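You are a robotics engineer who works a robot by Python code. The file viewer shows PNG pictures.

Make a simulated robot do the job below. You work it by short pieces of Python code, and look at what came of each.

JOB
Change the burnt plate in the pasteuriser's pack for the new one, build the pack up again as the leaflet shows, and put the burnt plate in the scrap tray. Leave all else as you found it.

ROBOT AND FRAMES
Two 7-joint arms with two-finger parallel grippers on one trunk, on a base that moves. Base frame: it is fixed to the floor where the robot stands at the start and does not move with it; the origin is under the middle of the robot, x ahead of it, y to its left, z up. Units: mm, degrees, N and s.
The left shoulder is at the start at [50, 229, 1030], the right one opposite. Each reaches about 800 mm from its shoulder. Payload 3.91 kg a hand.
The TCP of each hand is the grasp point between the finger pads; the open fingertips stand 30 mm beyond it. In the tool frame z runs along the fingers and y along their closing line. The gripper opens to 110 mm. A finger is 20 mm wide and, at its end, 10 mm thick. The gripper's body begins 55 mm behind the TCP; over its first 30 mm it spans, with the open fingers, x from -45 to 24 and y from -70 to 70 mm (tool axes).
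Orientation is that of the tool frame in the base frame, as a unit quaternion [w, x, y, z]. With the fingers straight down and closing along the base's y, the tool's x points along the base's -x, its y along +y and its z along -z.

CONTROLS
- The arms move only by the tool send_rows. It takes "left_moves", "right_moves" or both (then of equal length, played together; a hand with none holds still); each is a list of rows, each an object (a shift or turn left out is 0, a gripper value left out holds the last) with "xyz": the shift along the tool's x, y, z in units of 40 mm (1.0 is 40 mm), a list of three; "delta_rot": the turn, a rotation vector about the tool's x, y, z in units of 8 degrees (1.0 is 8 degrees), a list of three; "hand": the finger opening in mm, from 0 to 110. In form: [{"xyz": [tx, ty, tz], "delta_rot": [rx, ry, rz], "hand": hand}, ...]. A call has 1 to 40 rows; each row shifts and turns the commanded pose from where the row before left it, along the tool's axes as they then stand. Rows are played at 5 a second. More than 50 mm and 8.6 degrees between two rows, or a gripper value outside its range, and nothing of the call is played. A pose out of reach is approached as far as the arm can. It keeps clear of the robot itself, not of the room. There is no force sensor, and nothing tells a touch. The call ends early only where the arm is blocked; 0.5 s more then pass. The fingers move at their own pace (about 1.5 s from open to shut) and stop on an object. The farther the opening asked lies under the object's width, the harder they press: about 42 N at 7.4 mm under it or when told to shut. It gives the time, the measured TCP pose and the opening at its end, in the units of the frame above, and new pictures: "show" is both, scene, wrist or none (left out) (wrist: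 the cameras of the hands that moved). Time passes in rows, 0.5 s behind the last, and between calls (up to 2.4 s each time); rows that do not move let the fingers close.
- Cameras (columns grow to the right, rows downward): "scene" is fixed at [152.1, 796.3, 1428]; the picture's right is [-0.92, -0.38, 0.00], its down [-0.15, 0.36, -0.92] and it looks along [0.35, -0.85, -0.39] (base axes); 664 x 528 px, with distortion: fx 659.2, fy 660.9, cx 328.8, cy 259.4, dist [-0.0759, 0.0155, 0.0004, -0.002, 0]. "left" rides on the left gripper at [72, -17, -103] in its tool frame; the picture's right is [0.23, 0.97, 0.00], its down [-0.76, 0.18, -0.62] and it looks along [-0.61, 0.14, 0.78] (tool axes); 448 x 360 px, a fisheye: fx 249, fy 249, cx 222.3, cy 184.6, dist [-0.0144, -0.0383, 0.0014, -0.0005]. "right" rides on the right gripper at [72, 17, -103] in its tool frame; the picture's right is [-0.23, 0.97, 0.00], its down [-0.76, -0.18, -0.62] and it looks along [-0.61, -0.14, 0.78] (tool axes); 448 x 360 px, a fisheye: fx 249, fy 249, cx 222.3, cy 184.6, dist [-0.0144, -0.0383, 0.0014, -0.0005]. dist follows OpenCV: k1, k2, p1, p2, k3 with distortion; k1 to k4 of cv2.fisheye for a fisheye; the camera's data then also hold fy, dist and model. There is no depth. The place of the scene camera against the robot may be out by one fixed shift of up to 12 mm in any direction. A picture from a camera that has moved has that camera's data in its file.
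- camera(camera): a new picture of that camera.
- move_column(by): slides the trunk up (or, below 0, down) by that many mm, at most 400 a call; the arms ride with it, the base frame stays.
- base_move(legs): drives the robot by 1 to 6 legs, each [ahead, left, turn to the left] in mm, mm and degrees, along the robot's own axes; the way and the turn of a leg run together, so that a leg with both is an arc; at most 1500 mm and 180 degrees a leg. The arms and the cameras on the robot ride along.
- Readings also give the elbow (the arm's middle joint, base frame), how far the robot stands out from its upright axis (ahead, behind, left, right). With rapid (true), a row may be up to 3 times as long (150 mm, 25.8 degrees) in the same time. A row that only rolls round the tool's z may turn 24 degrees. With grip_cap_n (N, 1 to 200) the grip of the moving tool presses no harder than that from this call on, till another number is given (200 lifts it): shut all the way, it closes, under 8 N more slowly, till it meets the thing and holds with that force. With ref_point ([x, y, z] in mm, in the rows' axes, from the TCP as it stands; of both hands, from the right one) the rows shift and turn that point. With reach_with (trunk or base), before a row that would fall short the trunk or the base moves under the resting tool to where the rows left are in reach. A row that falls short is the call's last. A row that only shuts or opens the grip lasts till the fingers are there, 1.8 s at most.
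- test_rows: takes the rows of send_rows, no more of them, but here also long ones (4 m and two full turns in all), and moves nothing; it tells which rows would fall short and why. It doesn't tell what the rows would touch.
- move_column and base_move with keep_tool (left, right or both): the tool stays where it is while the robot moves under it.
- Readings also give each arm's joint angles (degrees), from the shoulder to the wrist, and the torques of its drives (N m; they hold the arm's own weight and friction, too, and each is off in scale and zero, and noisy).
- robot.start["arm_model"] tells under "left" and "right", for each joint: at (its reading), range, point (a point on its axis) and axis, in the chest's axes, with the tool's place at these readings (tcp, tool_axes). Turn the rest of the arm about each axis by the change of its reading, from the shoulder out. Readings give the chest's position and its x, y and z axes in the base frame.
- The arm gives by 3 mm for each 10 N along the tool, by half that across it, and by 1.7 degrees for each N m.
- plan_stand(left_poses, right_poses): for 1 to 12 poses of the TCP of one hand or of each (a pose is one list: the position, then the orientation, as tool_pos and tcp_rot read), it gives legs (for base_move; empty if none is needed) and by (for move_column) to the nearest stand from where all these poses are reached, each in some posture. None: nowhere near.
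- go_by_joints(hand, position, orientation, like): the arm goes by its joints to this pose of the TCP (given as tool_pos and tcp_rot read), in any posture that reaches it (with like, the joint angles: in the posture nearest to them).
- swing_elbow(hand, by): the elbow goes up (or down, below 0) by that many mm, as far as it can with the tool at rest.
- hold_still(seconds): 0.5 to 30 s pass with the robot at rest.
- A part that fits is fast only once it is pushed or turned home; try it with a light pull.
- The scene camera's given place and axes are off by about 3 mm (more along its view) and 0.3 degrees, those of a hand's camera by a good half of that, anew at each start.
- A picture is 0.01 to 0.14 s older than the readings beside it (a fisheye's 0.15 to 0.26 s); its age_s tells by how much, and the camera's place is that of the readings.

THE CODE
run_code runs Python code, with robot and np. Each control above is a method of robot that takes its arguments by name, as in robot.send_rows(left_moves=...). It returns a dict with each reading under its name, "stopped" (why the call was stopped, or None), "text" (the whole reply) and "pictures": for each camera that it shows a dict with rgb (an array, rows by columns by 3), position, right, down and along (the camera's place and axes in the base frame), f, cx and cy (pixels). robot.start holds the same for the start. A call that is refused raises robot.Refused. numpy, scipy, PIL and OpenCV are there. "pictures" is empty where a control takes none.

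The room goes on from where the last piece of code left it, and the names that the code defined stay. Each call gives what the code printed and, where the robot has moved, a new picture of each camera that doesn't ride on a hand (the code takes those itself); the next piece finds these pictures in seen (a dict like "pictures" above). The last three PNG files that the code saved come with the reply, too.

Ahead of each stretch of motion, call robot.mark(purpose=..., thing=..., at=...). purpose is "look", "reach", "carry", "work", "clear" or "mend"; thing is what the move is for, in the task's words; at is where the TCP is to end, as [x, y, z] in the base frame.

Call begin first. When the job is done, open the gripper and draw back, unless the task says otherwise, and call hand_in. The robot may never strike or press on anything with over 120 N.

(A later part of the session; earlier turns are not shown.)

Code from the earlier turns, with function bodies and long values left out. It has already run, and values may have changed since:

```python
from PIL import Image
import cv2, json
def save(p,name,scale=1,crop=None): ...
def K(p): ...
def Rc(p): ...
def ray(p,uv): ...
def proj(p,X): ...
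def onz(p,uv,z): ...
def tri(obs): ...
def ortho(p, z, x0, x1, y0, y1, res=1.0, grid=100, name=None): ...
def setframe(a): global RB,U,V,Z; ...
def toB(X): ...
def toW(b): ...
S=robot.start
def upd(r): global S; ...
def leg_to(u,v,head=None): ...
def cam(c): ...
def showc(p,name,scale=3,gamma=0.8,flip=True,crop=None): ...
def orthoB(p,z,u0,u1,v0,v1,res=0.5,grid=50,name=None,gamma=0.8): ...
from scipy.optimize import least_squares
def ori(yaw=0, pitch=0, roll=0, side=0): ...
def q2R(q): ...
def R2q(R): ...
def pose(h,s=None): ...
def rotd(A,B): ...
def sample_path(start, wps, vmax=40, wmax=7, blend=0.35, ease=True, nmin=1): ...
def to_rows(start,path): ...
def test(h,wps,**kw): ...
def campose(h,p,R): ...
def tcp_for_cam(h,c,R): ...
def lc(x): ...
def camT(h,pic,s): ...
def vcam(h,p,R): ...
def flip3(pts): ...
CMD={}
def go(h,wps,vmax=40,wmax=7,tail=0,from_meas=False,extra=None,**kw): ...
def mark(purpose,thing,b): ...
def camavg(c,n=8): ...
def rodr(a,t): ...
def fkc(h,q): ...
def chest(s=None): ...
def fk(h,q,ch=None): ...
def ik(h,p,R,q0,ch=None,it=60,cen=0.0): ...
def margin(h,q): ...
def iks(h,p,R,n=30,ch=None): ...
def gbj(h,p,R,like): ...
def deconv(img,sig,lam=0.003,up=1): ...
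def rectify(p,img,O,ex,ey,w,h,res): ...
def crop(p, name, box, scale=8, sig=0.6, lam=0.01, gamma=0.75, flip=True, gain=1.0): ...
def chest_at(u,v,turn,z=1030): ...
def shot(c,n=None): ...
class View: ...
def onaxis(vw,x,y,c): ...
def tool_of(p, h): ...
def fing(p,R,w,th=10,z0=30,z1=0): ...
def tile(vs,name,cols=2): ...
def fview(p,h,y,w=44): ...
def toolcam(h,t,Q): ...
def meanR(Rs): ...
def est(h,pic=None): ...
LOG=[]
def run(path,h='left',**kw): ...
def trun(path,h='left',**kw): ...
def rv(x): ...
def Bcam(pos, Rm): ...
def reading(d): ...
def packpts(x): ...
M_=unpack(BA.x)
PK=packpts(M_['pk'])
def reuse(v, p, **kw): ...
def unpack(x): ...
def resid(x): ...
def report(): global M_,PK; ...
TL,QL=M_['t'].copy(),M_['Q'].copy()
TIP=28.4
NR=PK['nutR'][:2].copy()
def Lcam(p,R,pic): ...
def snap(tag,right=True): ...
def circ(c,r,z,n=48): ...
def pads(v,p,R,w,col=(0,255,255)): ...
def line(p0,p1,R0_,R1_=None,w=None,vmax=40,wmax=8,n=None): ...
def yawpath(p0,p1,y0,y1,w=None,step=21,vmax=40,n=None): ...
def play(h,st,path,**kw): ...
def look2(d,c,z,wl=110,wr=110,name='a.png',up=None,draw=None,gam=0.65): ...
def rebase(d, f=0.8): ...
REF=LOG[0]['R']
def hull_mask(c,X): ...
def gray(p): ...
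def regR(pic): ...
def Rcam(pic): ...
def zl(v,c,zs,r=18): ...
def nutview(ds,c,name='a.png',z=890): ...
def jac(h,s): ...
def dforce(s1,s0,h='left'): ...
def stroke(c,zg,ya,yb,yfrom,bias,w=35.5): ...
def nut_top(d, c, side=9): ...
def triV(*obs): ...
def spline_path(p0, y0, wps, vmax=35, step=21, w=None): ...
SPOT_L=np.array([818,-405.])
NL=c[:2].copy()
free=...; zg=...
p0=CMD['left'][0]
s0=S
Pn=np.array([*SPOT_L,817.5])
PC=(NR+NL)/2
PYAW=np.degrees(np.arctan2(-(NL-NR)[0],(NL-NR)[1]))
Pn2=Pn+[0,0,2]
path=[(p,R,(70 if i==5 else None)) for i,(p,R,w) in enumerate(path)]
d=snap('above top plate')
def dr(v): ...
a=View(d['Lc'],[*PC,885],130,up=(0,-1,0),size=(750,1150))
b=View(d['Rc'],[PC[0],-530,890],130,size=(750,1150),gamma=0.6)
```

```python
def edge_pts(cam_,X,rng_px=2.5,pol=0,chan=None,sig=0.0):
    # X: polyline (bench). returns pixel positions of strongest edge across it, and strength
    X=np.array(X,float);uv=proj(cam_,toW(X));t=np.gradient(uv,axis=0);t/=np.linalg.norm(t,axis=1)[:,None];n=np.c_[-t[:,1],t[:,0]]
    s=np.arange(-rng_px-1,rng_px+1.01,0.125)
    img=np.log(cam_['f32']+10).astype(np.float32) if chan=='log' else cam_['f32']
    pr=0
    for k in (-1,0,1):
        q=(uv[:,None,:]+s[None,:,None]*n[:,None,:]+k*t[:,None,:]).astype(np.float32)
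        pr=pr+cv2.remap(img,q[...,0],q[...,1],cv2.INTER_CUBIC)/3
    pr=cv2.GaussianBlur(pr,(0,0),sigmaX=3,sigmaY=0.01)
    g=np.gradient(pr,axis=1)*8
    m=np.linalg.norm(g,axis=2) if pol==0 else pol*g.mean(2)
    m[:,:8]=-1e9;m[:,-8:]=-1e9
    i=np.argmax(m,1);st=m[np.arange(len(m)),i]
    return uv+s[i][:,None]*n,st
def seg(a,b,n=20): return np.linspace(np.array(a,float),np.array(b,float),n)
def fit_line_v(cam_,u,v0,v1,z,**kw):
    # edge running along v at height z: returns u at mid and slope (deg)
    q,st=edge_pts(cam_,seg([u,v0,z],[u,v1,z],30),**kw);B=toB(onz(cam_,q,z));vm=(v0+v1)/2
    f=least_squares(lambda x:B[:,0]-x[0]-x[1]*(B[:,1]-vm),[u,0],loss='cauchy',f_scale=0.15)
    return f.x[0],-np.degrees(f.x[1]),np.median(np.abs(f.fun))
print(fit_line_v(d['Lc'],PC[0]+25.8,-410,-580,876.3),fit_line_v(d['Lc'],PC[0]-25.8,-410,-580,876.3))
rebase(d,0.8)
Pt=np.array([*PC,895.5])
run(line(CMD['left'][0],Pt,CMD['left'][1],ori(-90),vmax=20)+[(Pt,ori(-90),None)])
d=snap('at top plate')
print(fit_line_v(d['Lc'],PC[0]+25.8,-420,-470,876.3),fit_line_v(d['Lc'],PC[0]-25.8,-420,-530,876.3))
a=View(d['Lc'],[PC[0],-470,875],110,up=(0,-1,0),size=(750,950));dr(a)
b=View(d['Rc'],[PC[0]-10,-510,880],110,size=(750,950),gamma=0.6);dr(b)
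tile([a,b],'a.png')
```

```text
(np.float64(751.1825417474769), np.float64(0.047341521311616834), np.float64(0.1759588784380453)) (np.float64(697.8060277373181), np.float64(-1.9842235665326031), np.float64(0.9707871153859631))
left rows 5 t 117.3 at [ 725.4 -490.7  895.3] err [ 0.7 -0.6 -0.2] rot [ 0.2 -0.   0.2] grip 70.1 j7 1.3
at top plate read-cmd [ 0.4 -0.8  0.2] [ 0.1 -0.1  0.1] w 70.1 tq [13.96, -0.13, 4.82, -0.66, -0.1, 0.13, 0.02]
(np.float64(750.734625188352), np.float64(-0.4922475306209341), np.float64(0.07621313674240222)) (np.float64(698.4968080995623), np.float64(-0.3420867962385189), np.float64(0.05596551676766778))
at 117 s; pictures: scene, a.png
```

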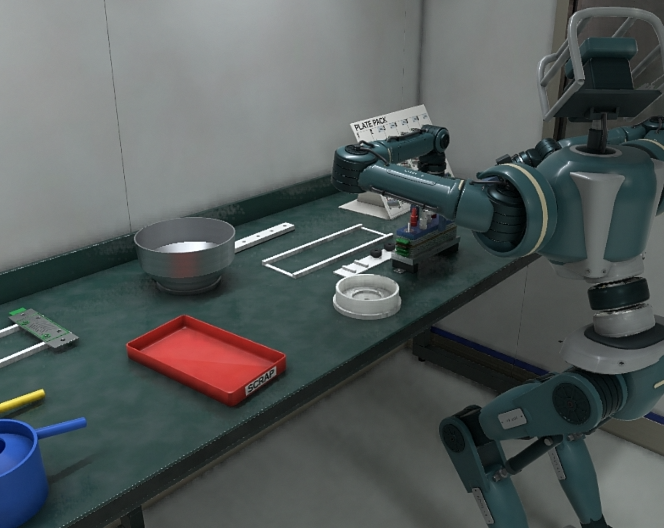

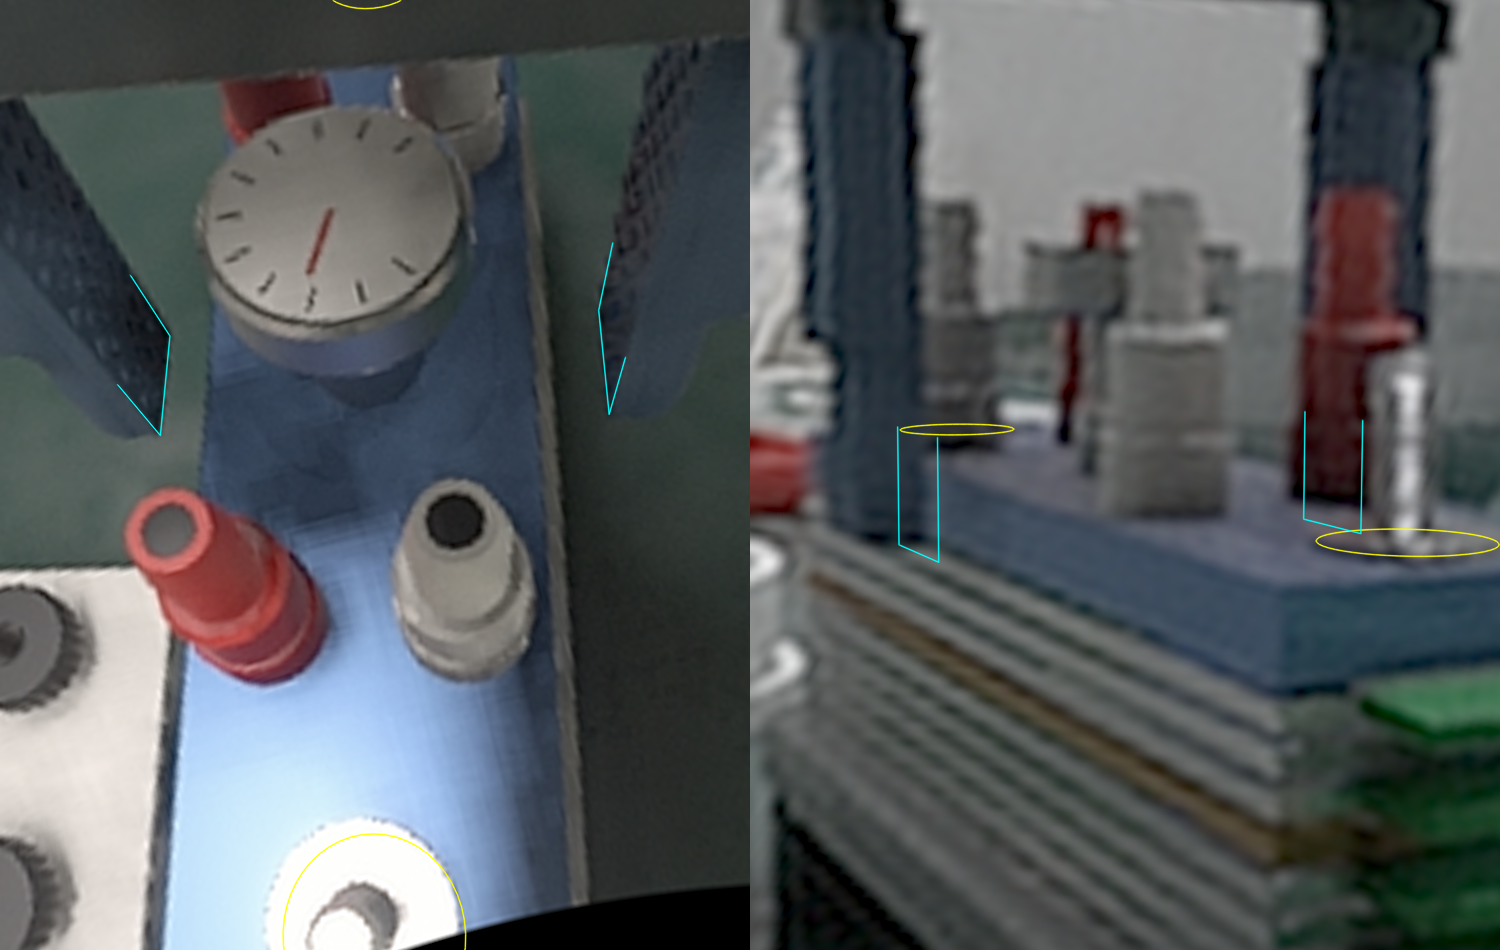

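```python
for x in LOG[-12:]:
    if 'R' in x: print(x['tag'],np.round(x['Rc']['shift'].astype(float),2).tolist(),round(x['Rc']['cc'],3),toB(x['R']['position']),np.round(rotd(Rc(REF),Rc(x['R'])),2).tolist(),x['S']['chest position'])
def packlines(v,zs=(876.3,864.3,859.7,855.1,850.5,845.9)):
    for z in zs: v.line([[PC[0]+25.8,-585.6,z],[PC[0]-25.8,-585.6,z],[PC[0]-25.8,-394.5,z]],(255,0,255))
    v.dots([PK[k] for k in ('redR','whR','whL','redL','gauge','rodR')],(0,255,0))
b=View(d['Rc'],[PC[0]-10,-520,880],135,size=(1500,1100),gamma=0.6);dr(b);packlines(b);b.save('a.png');
```

```text
above nutL [-0.01, 0.14] 0.949 [ 594.8 -773.1  914.6] [-0.03, -0.02, -0.02] [119.6, -581.5, 1026.4]
strokeL1 [-0.04, 0.18] 0.945 [ 595.  -773.   914.6] [-0.02, -0.02, -0.03] [119.8, -581.5, 1025.9]
strokeL5 [-0.08, 0.47] 0.934 [ 594.8 -773.1  914.3] [-0.02, -0.03, -0.0] [121.7, -581.1, 1019.9]
above top plate [-0.08, 0.23] 0.938 [ 594.8 -772.9  914.6] [-0.02, -0.02, -0.03] [121.3, -580.4, 1024.9]
at top plate [-0.23, 0.24] 0.941 [ 594.8 -773.1  914.6] [-0.03, -0.03, -0.01] [121.5, -582.0, 1022.9]
at 117 s; pictures: a.png
```

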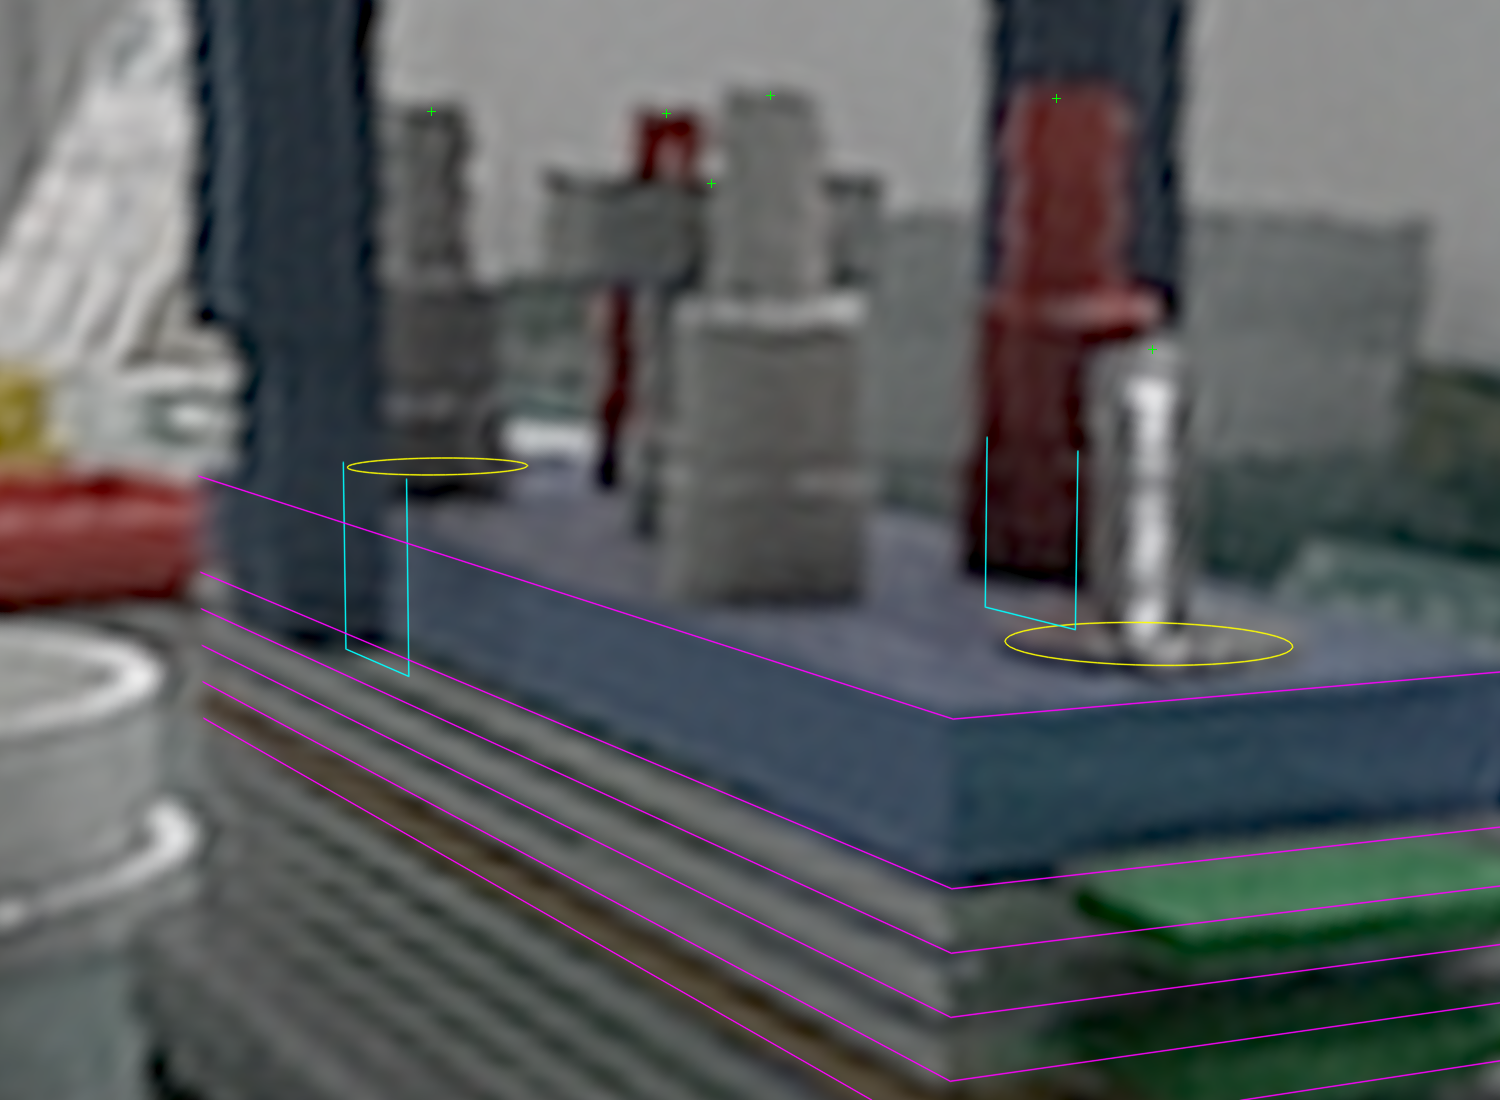

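```python
def pnp(v,obs,p0,R0_,prior=(3,0.3)):
    def f(x):
        c=Bcam(p0+x[:3]+rv(x[3:])@R0_@TL,rv(x[3:])@R0_@QL)
        return np.r_[np.concatenate([proj(c,toW(X))-v.uv(*q) for X,q in obs])/0.35,x[:3]/prior[0],x[3:]/prior[1]]
    r=least_squares(f,np.zeros(6));print('dp',r.x[:3],'drot',np.round(r.x[3:],2).tolist(),'res',r.fun[:-6]*0.35);return p0+r.x[:3],rv(r.x[3:])@R0_
sh=np.array([*(PC-M_['pk'][:2]),0.6])*[0.5,0.5,1]
pnp(a,[(PK['redL']+sh,(168,530)),(PK['whL']+sh,(455,521)),(PK['gauge']+sh,(332,208)),(np.array([*NL,900.5]),(337,937))],*d['rd'])
r=upd(robot.hold_still(seconds=0.5))
d_old=d;d=snap('at top plate settled')
print(np.abs(d['L']['f32']-d_old['L']['f32']).max(),np.abs(d['R']['f32']-d_old['R']['f32']).max())
b1=View(d_old['Rc'],[690,-495,870],50,size=(750,750),gamma=0.6);dr(b1)
b2=View(d['Rc'],[690,-495,870],50,size=(750,750),gamma=0.6);dr(b2)
tile([b1,b2],'a.png')
```

```text
dp [-1.1  1.4  4. ] drot [-0.0, 0.04, 0.22] res [ 0.4  0.2 -0.2 -0.1  0.  -0.1 -0.2  0.1]
at top plate settled read-cmd [ 0.3 -0.7  0.4] [ 0.1 -0.1  0.1] w 70.1 tq [14.78, -0.34, 5.04, -1.4, -0.06, 0.0, -0.01]
198.8 87.25
at 118 s; pictures: scene, a.png
```

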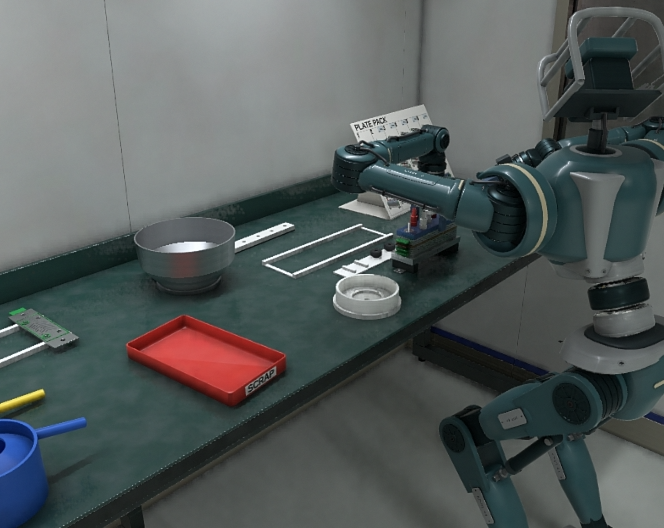

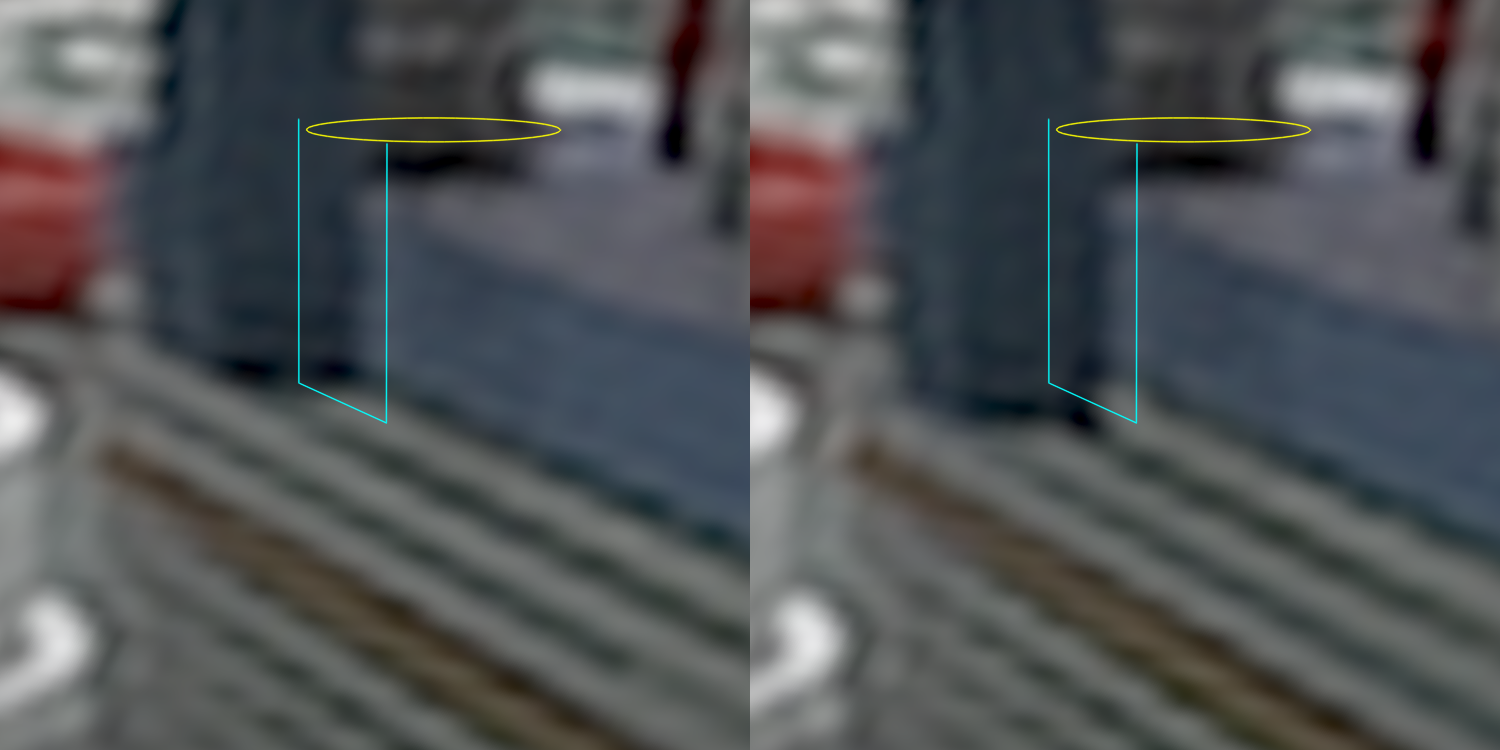

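```python
_snap=snap
def snap(tag,right=True,hold=True):
    if hold: upd(robot.hold_still(seconds=0.5))
    return _snap(tag,right)
e1=fit_line_v(d['Lc'],PC[0]+25.8,-420,-470,876.5);e2=fit_line_v(d['Lc'],PC[0]-25.8,-420,-530,876.5);print(e1,e2,d['rd'][0])
a0=View(d['Lc'],[PC[0],-470,875],110,up=(0,-1,0),size=(750,950));dr(a0)
d_top0=d
run([(Pt,ori(-90),0)])
s0=S
mark('carry','top plate',[935,-500,822])
run(line(Pt,Pt+[0,0,7],ori(-90),n=3));print('force',dforce(S,s0))
d=snap('top plate +7')
def dr(v): pads(v,*d['rd'],d['w'])
b=View(d['Rc'],[PC[0]-10,-520,880],135,size=(750,950),gamma=0.6);dr(b)
a=View(d['Lc'],[PC[0],-470,882],110,up=(0,-1,0),size=(750,950));dr(a)
tile([a,b],'a.png');a0.save('b.png');
```

```text
(np.float64(751.8698026625211), np.float64(0.10906698525885754), np.float64(0.012314020999417676)) (np.float64(697.9320330965903), np.float64(-0.34045981230644506), np.float64(0.049856175928426595)) [ 725.1 -490.8  895.9]
left rows 1 t 118.9 at [ 725.6 -490.6  895.6] err [ 0.9 -0.5  0.1] rot [ 0.2 -0.   0.1] grip 51.5 j7 1.3
left rows 3 t 120.0 at [ 724.9 -490.5  902.3] err [ 0.2 -0.4 -0.2] rot [ 0.2 -0.   0.2] grip 51.5 j7 1.2
force [0.7 1.1 7.2]
top plate +7 read-cmd [1.  0.5 0.4] [ 0.1 -0.1  0.1] w 51.5 tq [16.15, -0.69, 5.83, -1.69, -0.06, 0.06, -0.05]
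at 120 s; pictures: scene, a.png, b.png
```

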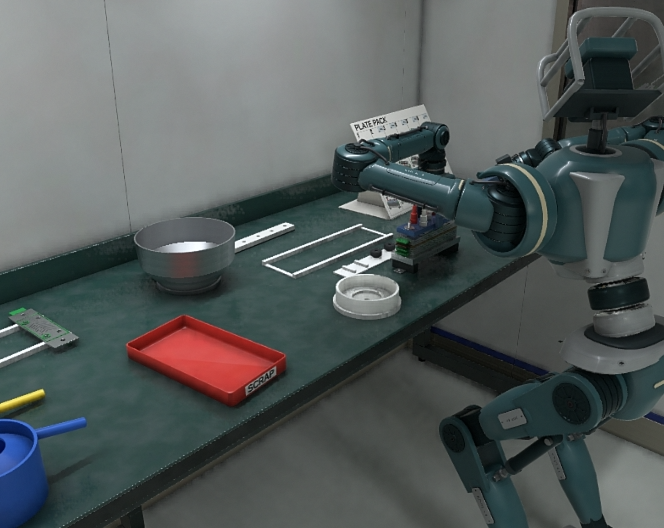

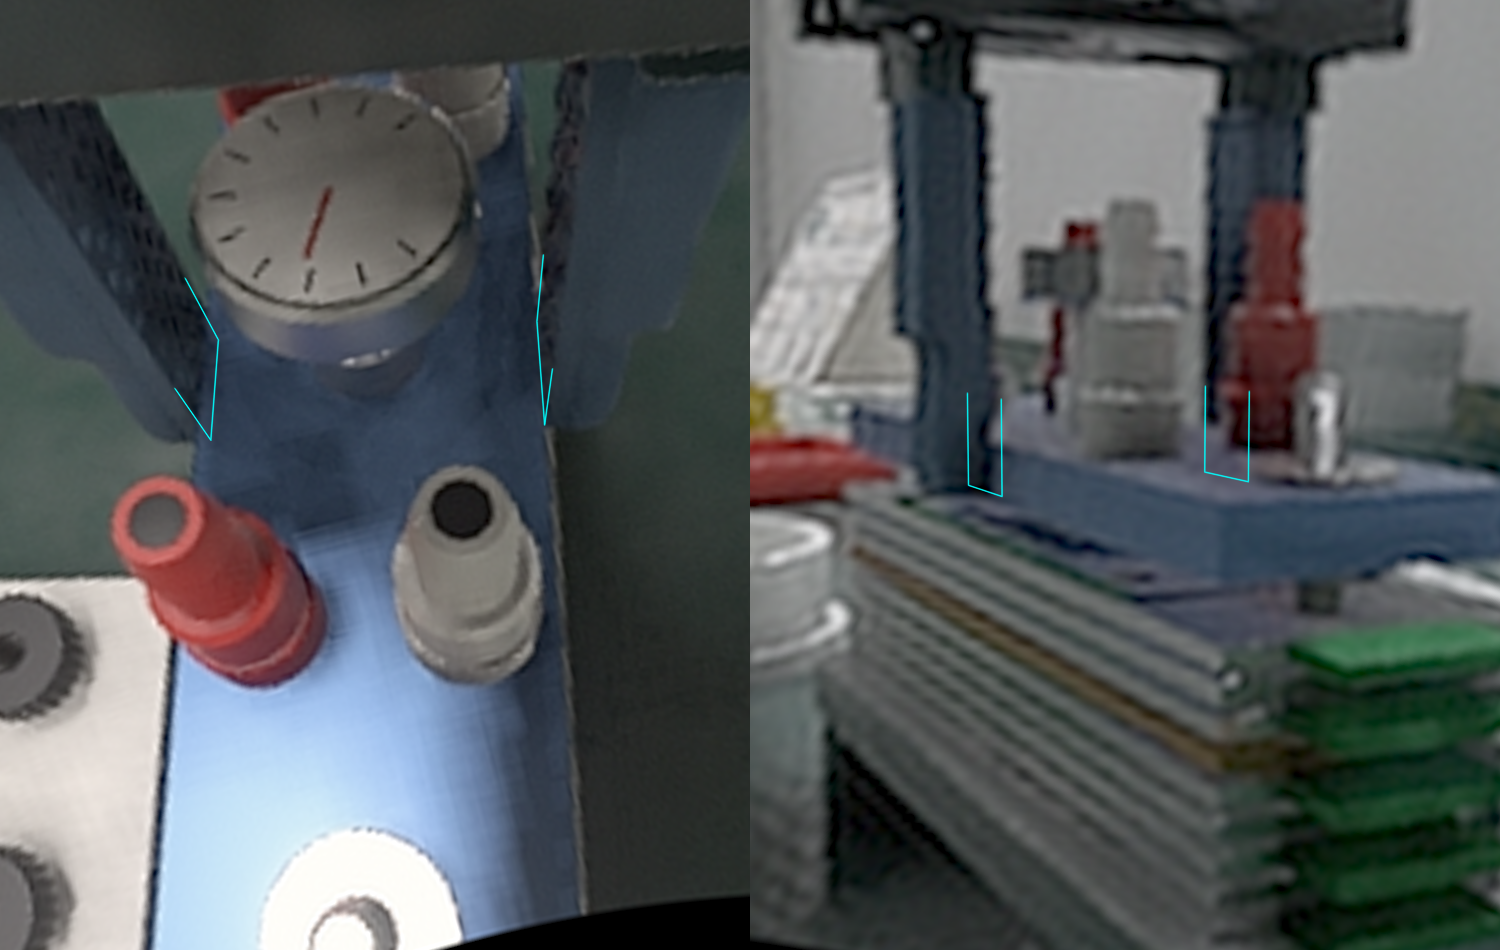

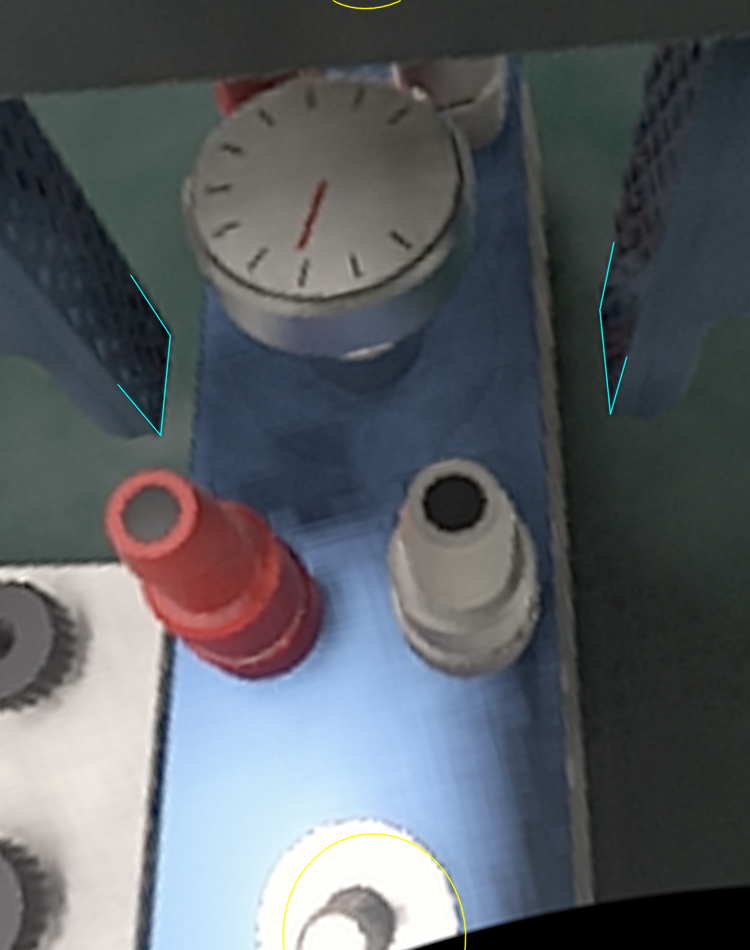

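```python
d_top7=d
pnp(a0,[(PK['redL']+sh,(151,514)),(PK['whL']+sh,(454,502)),(PK['gauge']+sh,(324,181)),(np.array([*NL,900.5]),(335,941))],*d_top0['rd'])
SLOT=[np.array([935,v]) for v in (-510,-434,-358,-282,-206)]
p0=CMD['left'][0]
path=spline_path(p0,-90,[([*PC,940],-90,12),([*PC,952],-90,20),([760,-493,958],-78,30),([*SLOT[0],925],-8,30),([*SLOT[0],880],0,30),([*SLOT[0],832],0,22)],step=7.5)
print(len(path),trun(path))
run(path)
d=snap('top plate above rack');print(S['left_joint angles'])
def racklines(v):
    for u in (875.6,885.6,984.3,994.3): v.line(seg([u,-550,791],[u,-172,791]))
    return v
a=View(d['Lc'],[905,-510,810],200,up=(1,0,0),size=(750,750));racklines(a)
b=View(d['Rc'],[935,-510,820],260,size=(750,750));racklines(b)
tile([a,b],'a.png')
```

```text
dp [-1.1  1.5 -0.9] drot [0.03, -0.14, -0.16] res [ 0.1  0.  -0.2 -0.1  0.  -0.1  0.1  0.1]
20 every row is in reach
left rows 20 t 124.8 at [ 934.9 -511.4  832.6] err [-0.1 -1.4  0.6] rot [ 0.1 -0.1  0.6] grip 51.5 j7 51.5
top plate above rack read-cmd [ 0.3 -1.2  0.7] [ 0.  -0.1  0.4] w 51.5 tq [23.15, 0.08, 5.36, -0.96, -0.04, 0.0, -0.06]
[94.1, 19.9, -99.5, 57.2, 97.6, -85.2, 51.4]
at 125 s; pictures: scene, a.png
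```

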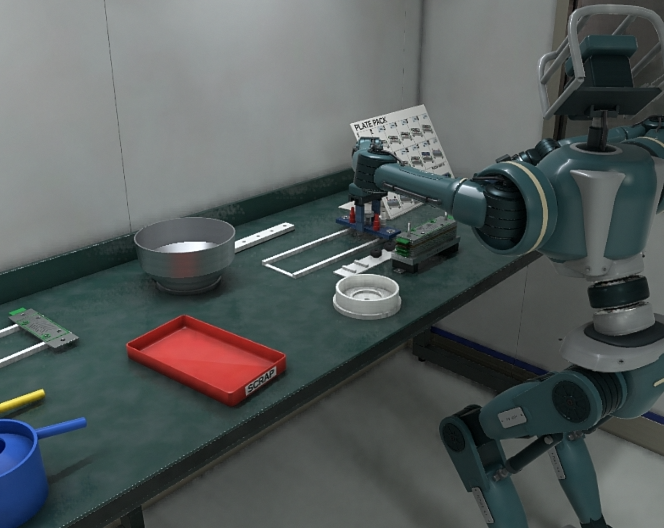

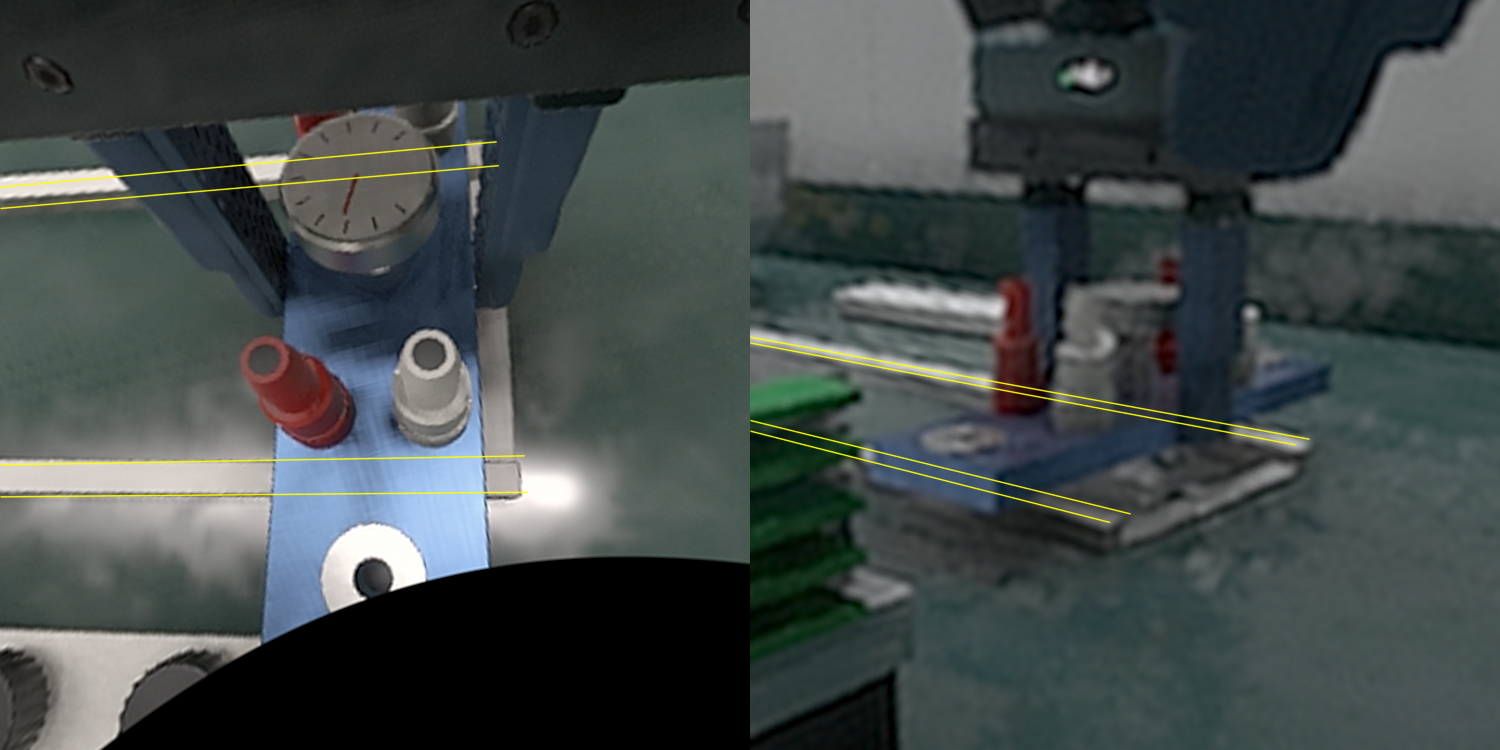

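```python
d_toprack=d
s0=S
Pr=np.array([*SLOT[0],821.0])
run(line(CMD['left'][0],Pr,ori(0),n=3));print('force',dforce(S,s0))
d=snap('top plate on rack');d_topset=d
a=View(d['Lc'],[905,-510,810],200,up=(1,0,0),size=(750,750));racklines(a)
b=View(d['Rc'],[935,-510,820],260,size=(750,750));racklines(b)
tile([a,b],'a.png')
```

```text
left rows 3 t 126.3 at [ 935.5 -512.2  822.5] err [ 0.5 -2.2  1.5] rot [0.1 0.1 0.2] grip 51.5 j7 51.6
force [ 1.4 -1.5 -5.7]
top plate on rack read-cmd [ 0.7 -2.   2. ] [ 0.1 -0.1 -0. ] w 51.5 tq [20.63, -0.11, 4.26, -0.16, 0.0, 0.1, 0.11]
at 127 s; pictures: scene, a.png
```

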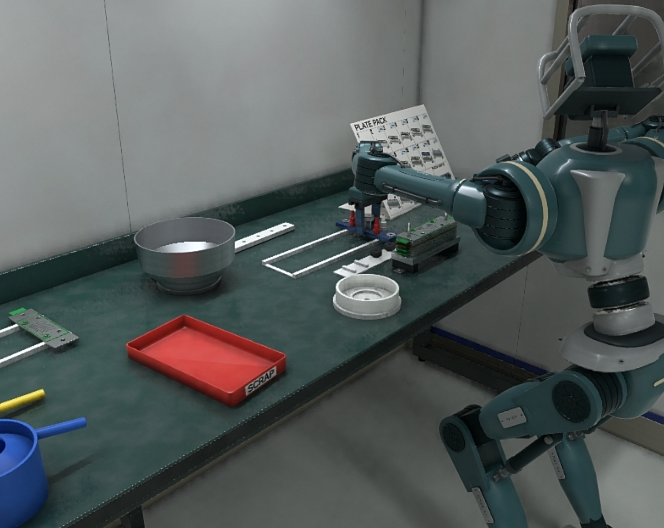

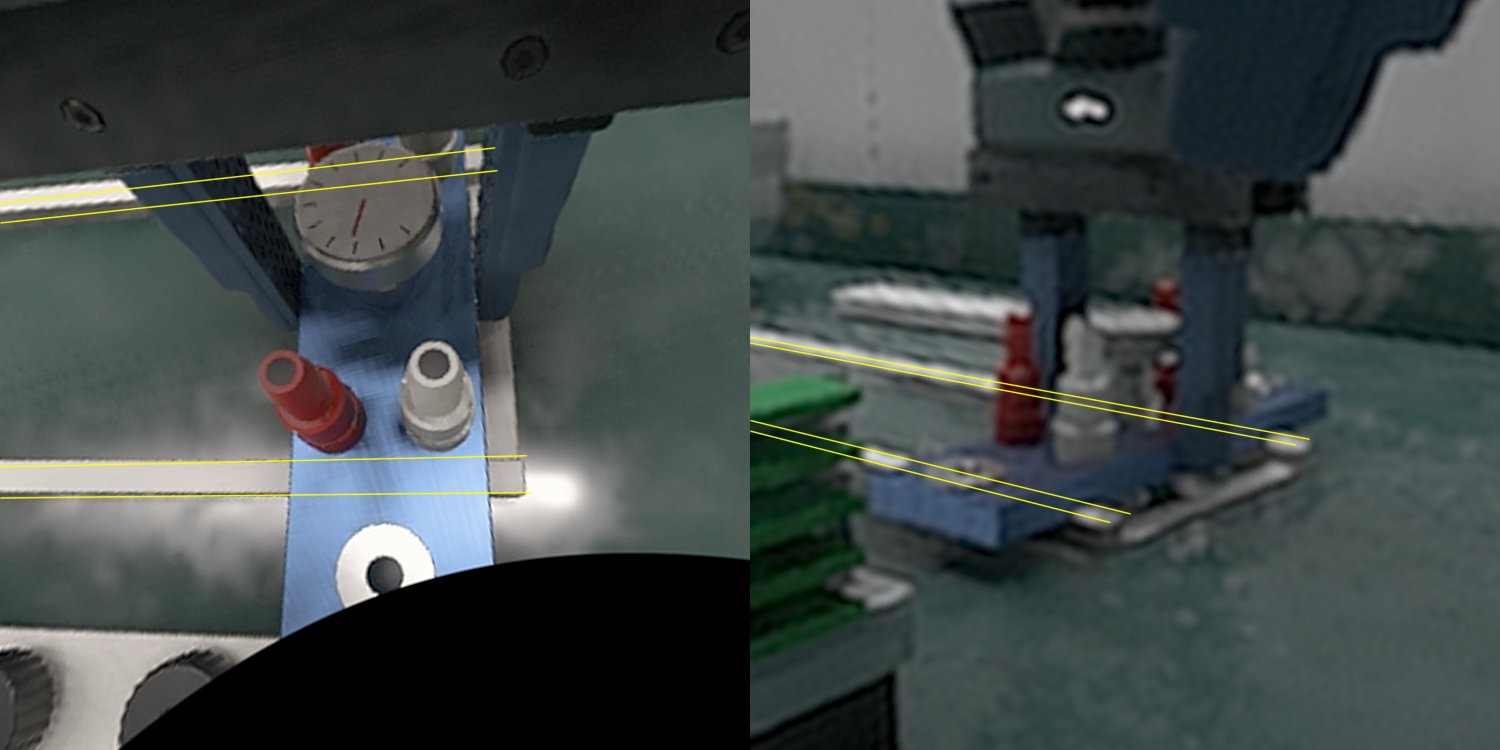

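```python
Pr2=Pr+[0,0,1.5]
mark('clear','top plate',[*SLOT[0],890])
run([(Pr2,ori(0),64)])
d_toprel=snap('top plate released',right=False,hold=False)
PG=PC+[0,4]
mark('reach','top plate of the stack',[*PG,890])
path=spline_path(Pr2,0,[([*SLOT[0],850],0,20),([*SLOT[0],895],0),([880,-500,935],-20),([*PG,942],-88),([*PG,905],-90,25)],step=8.2,vmax=40)
print(len(path),trun(path))
run(path)
d=snap('above P9');d_P9=d
def dr(v): pads(v,*d['rd'],d['w'])
a=View(d['Lc'],[PC[0],-462,865],110,up=(0,-1,0),size=(750,1100));dr(a)
b=View(d['Rc'],[PC[0]-10,-520,865],130,size=(750,1100),gamma=0.6);dr(b)
tile([a,b],'a.png')
```

```text
left rows 1 t 127.5 at [ 934.5 -510.8  823.3] err [-0.5 -0.8  0.8] rot [ 0.1 -0.  -0. ] grip 63.5 j7 51.9
top plate released read-cmd [-0.8 -0.5  1.6] [ 0. -0. -0.] w 63.5 tq [20.34, -0.04, 3.98, -0.75, -0.03, 0.04, 0.05]
16 every row is in reach
left rows 16 t 131.2 at [ 723.6 -486.8  906.8] err [-1.2 -0.7  1.8] rot [-0.3 -0.   0.1] grip 63.5 j7 1.5
above P9 read-cmd [-0.7 -0.6  1.9] [-0.2 -0.2 -0.1] w 63.5 tq [14.43, -0.85, 4.75, -1.39, -0.03, -0.01, 0.0]
at 132 s; pictures: scene, a.png
```

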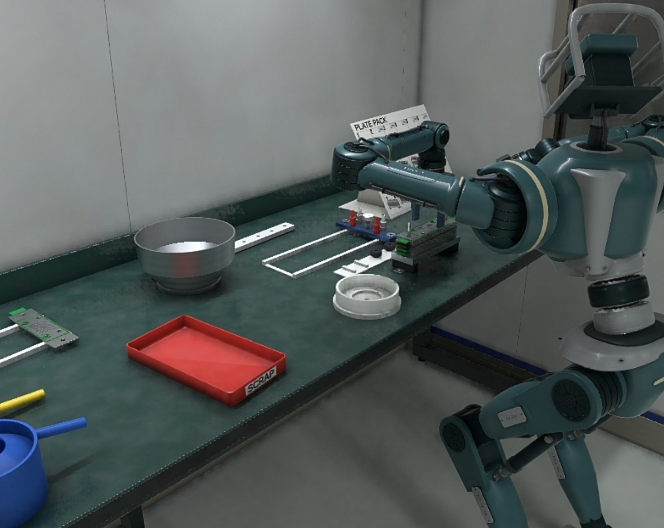

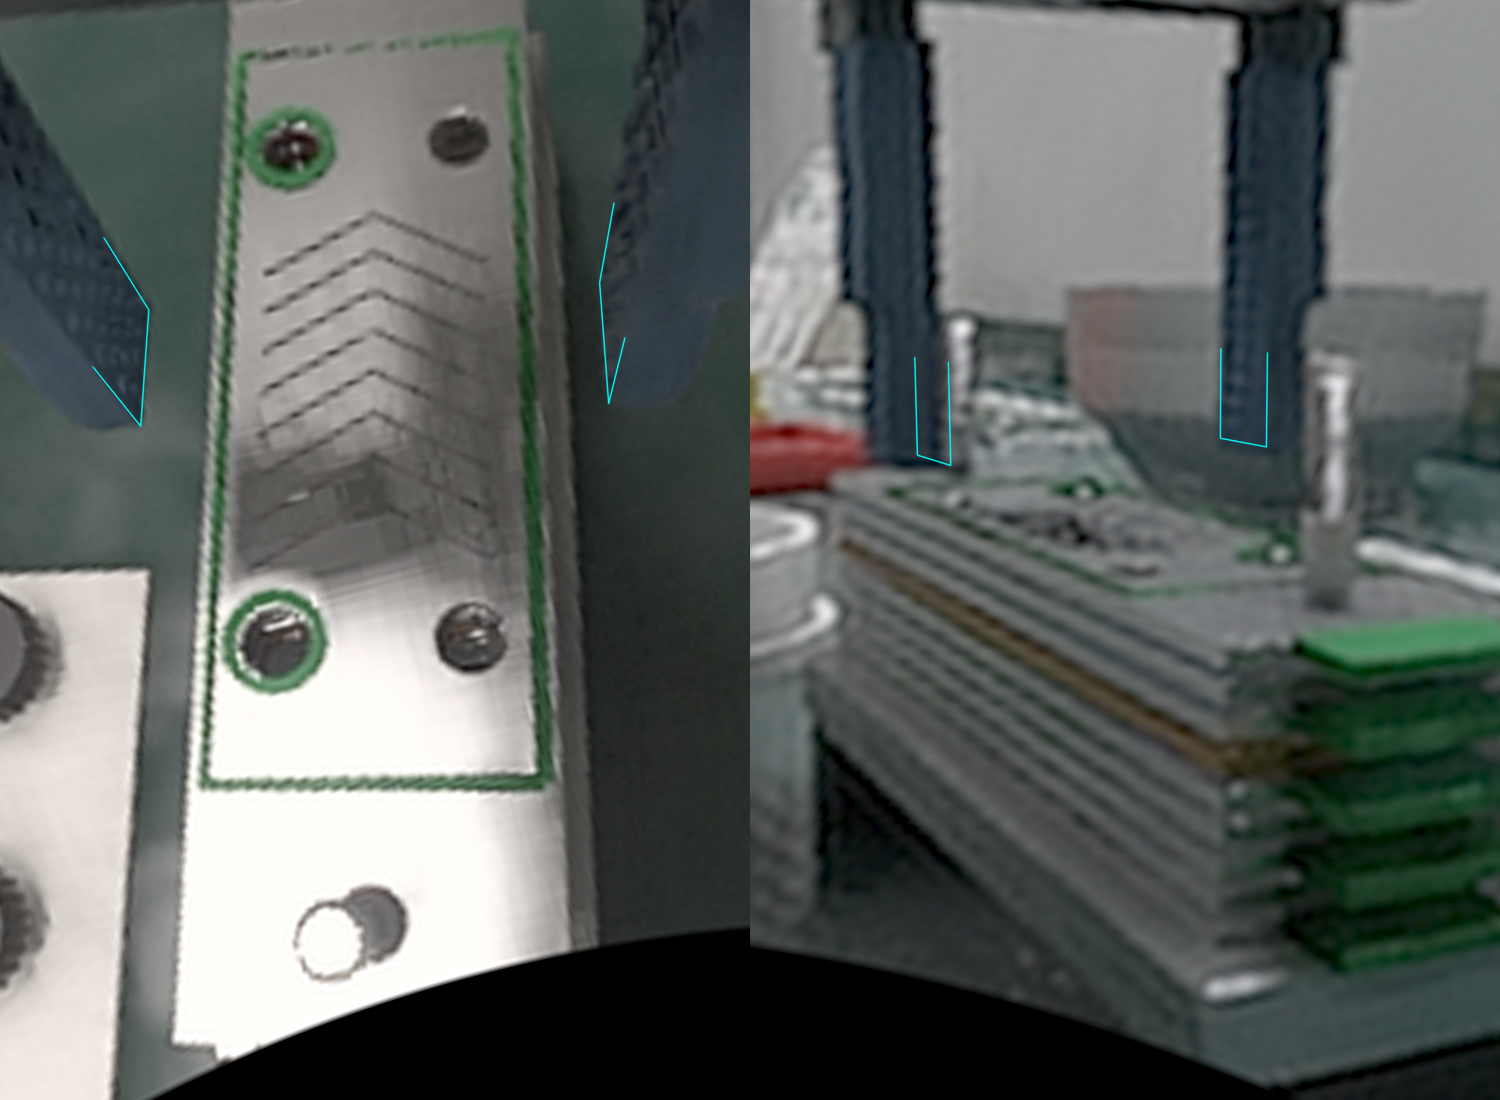

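```python
import matplotlib
def vprof(cam_,u,vs,z0,z1,dz=0.05,img='dec'):
    zs=np.arange(z0,z1,dz);pr=0
    for v in vs:
        uv=proj(cam_,toW(np.c_[np.full(len(zs),u),np.full(len(zs),v),zs])).astype(np.float32)
        pr=pr+cv2.remap(cam_[img],uv[:,:1],uv[:,1:],cv2.INTER_CUBIC)[:,0]/len(vs)
    return zs,pr
def sideimg(cam_,u,v0,v1,z0,z1,sv=7,sz=20,gamma=0.6):
    vs=np.arange(v0,v1,-1/sv);zs=np.arange(z1,z0,-1/sz);Zz,Vv=np.meshgrid(zs,vs,indexing='ij')
    uv=proj(cam_,toW(np.c_[np.full(Zz.size,u),Vv.ravel(),Zz.ravel()])).reshape(Zz.shape+(2,)).astype(np.float32)
    im=cv2.remap(cam_['dec'],uv[...,0],uv[...,1],cv2.INTER_CUBIC);im=np.clip(255*(np.clip(im*1.3,0,255)/255)**gamma,0,255).astype(np.uint8)
    for z in range(int(z0)+1,int(z1)):
        r_=int((z1-z)*sz);L_=30 if z%5==0 else 12;cv2.line(im,(0,r_),(L_,r_),(255,255,0));cv2.line(im,(im.shape[1]-L_,r_),(im.shape[1],r_),(255,255,0))
        if z%5==0: cv2.putText(im,str(z),(32,r_+4),0,0.5,(255,255,0))
    return im
Image.fromarray(sideimg(d['Rc'],698.2,-390,-600,820,885,sz=16)).save('a.png')
print(fit_line_v(d['Lc'],PC[0]+26,-400,-540,864),fit_line_v(d['Lc'],PC[0]-26,-400,-540,864),d['rd'][0])
print([a.z(*q,864.3) for q in [(290,148),(458,140),(275,640),(470,637),(173,1043)]],a.z(329,940,900.5),a.z(372,920,864))
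```

```text
Traceback (most recent call last):
  File "code56", line 2, in <module>
    import matplotlib
ModuleNotFoundError: No module named 'matplotlib'
at 132 s; pictures: none, as the robot has not moved
```

```python
def vprof(cam_,u,vs,z0,z1,dz=0.05,img='dec'):
    zs=np.arange(z0,z1,dz);pr=0
    for v in vs:
        uv=proj(cam_,toW(np.c_[np.full(len(zs),u),np.full(len(zs),v),zs])).astype(np.float32)
        pr=pr+cv2.remap(cam_[img],uv[:,:1],uv[:,1:],cv2.INTER_CUBIC)[:,0]/len(vs)
    return zs,pr
def sideimg(cam_,u,v0,v1,z0,z1,sv=7,sz=20,gamma=0.6):
    vs=np.arange(v0,v1,-1/sv);zs=np.arange(z1,z0,-1/sz);Zz,Vv=np.meshgrid(zs,vs,indexing='ij')
    uv=proj(cam_,toW(np.c_[np.full(Zz.size,u),Vv.ravel(),Zz.ravel()])).reshape(Zz.shape+(2,)).astype(np.float32)
    im=cv2.remap(cam_['dec'],uv[...,0],uv[...,1],cv2.INTER_CUBIC);im=np.clip(255*(np.clip(im*1.3,0,255)/255)**gamma,0,255).astype(np.uint8)
    for z in range(int(z0)+1,int(z1)):
        r_=int((z1-z)*sz);L_=30 if z%5==0 else 12;cv2.line(im,(0,r_),(L_,r_),(255,255,0));cv2.line(im,(im.shape[1]-L_,r_),(im.shape[1],r_),(255,255,0))
        if z%5==0: cv2.putText(im,str(z),(32,r_+4),0,0.5,(255,255,0))
    return im
Image.fromarray(sideimg(d['Rc'],698.2,-390,-600,820,885,sz=16)).save('a.png')
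np.set_printoptions(precision=2,legacy='1.25')
print(fit_line_v(d['Lc'],PC[0]+26,-400,-540,864),fit_line_v(d['Lc'],PC[0]-26,-400,-540,864),d['rd'][0])
print([a.z(*q,864.3) for q in [(290,148),(458,140),(275,640),(470,637),(173,1043)]],a.z(329,940,900.5),a.z(372,920,864))
```

```text
(750.2274157140691, -1.0586124918535016, 0.4073997846533078) (699.2713308049798, -0.3201193915149872, 0.6864628152694572) [ 724.04 -486.68  906.87]
[array([ 739.32, -534.04,  864.3 ]), array([ 710.94, -533.09,  864.3 ]), array([ 739.43, -449.05,  864.3 ]), array([ 711.23, -448.8 ,  864.3 ]), array([ 751.46, -395.51,  864.3 ])] [ 725.32 -410.52  900.5 ] [ 725.26 -410.82  864.  ]
at 132 s; pictures: a.png
```

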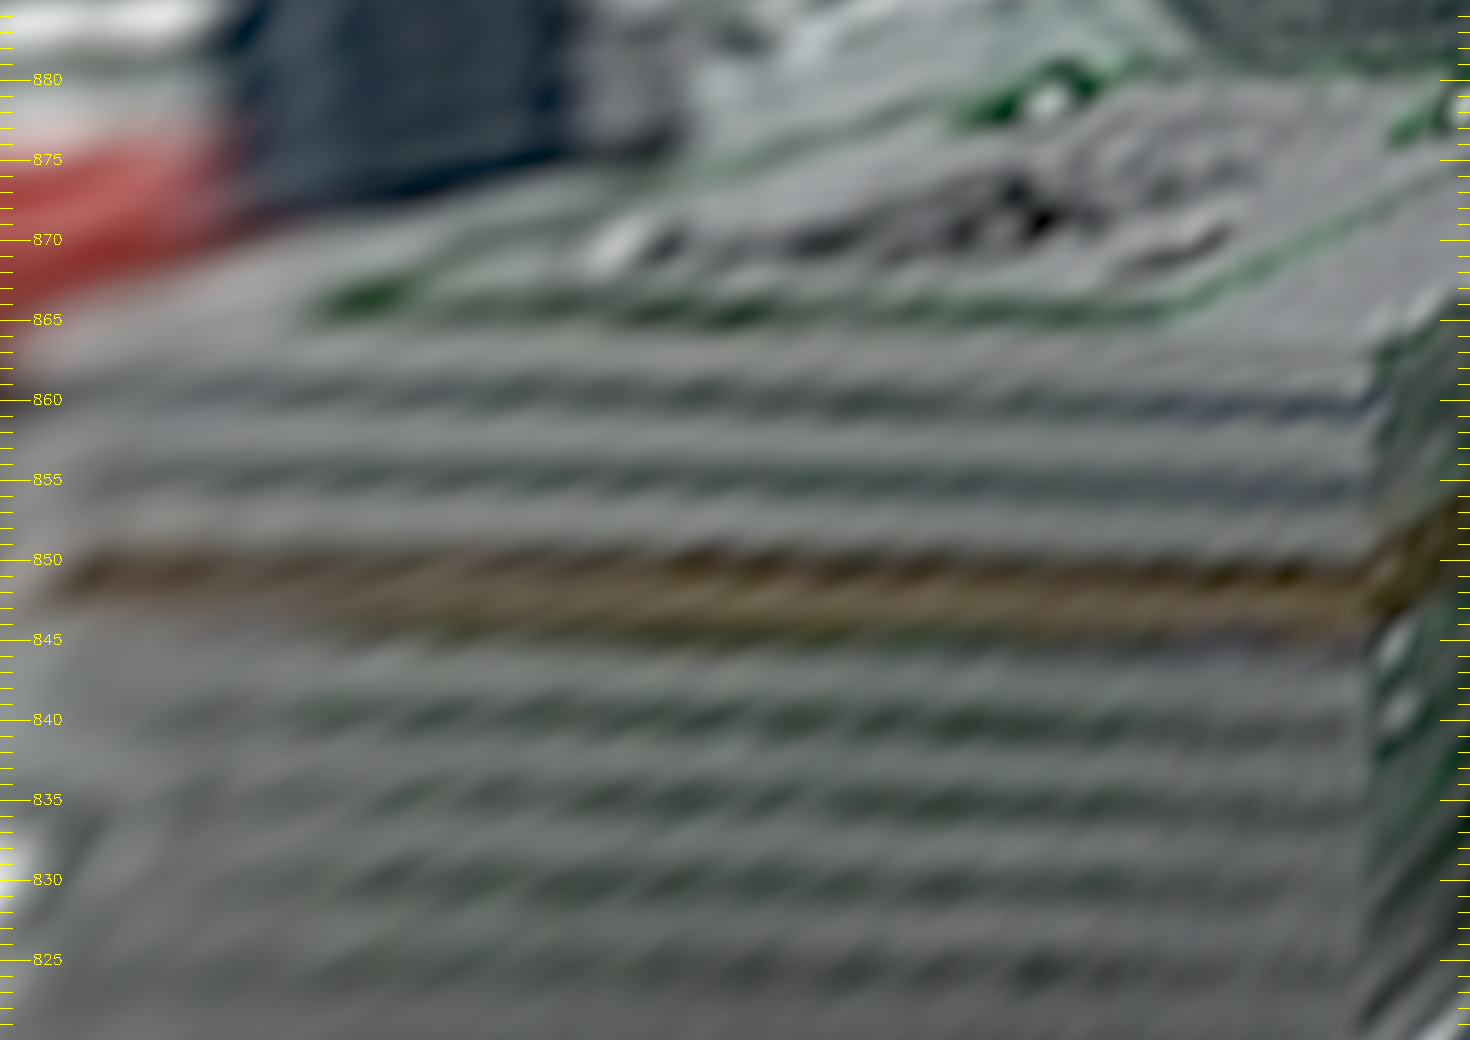

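```python
PC=np.array([725.0,-490.4]);PG=PC+[0,4]
rebase(d,0.9)
ZT={9:864.3,8:859.3,7:854.3,6:849.3,5:844.3}   # top of steel
Pg=np.array([*PG,ZT[9]-3.3+TIP])
run(line(CMD['left'][0],Pg,CMD['left'][1],ori(-90),vmax=10))
d=snap('at P9')
def tipview(d,k,name='a.png'):
    def dr(v):
        pads(v,*d['rd'],d['w'])
        for z in (ZT[k],ZT[k]-4.5): v.line(seg([699,-510,z],[699,-585,z]),(255,0,255))
    b=View(d['Rc'],[692,-503,ZT[k]],50,size=(750,750),gamma=0.6);dr(b)
    a=View(d['Lc'],[PC[0],-455,ZT[k]],110,up=(0,-1,0),size=(750,750));pads(a,*d['rd'],d['w'])
    tile([a,b],name);return a,b
a,b=tipview(d,9)
```

```text
left rows 3 t 132.5 at [ 724.08 -485.03  888.5 ] err [-0.92  1.37 -0.9 ] rot [-0.07  0.09  0.22] grip 63.5 j7 1.1
at P9 read-cmd [ 0.22  0.28 -0.53] [-0.05  0.08  0.18] w 63.5 tq [14.61, 0.02, 4.64, -1.05, -0.05, 0.02, -0.03]
at 133 s; pictures: scene, a.png
```

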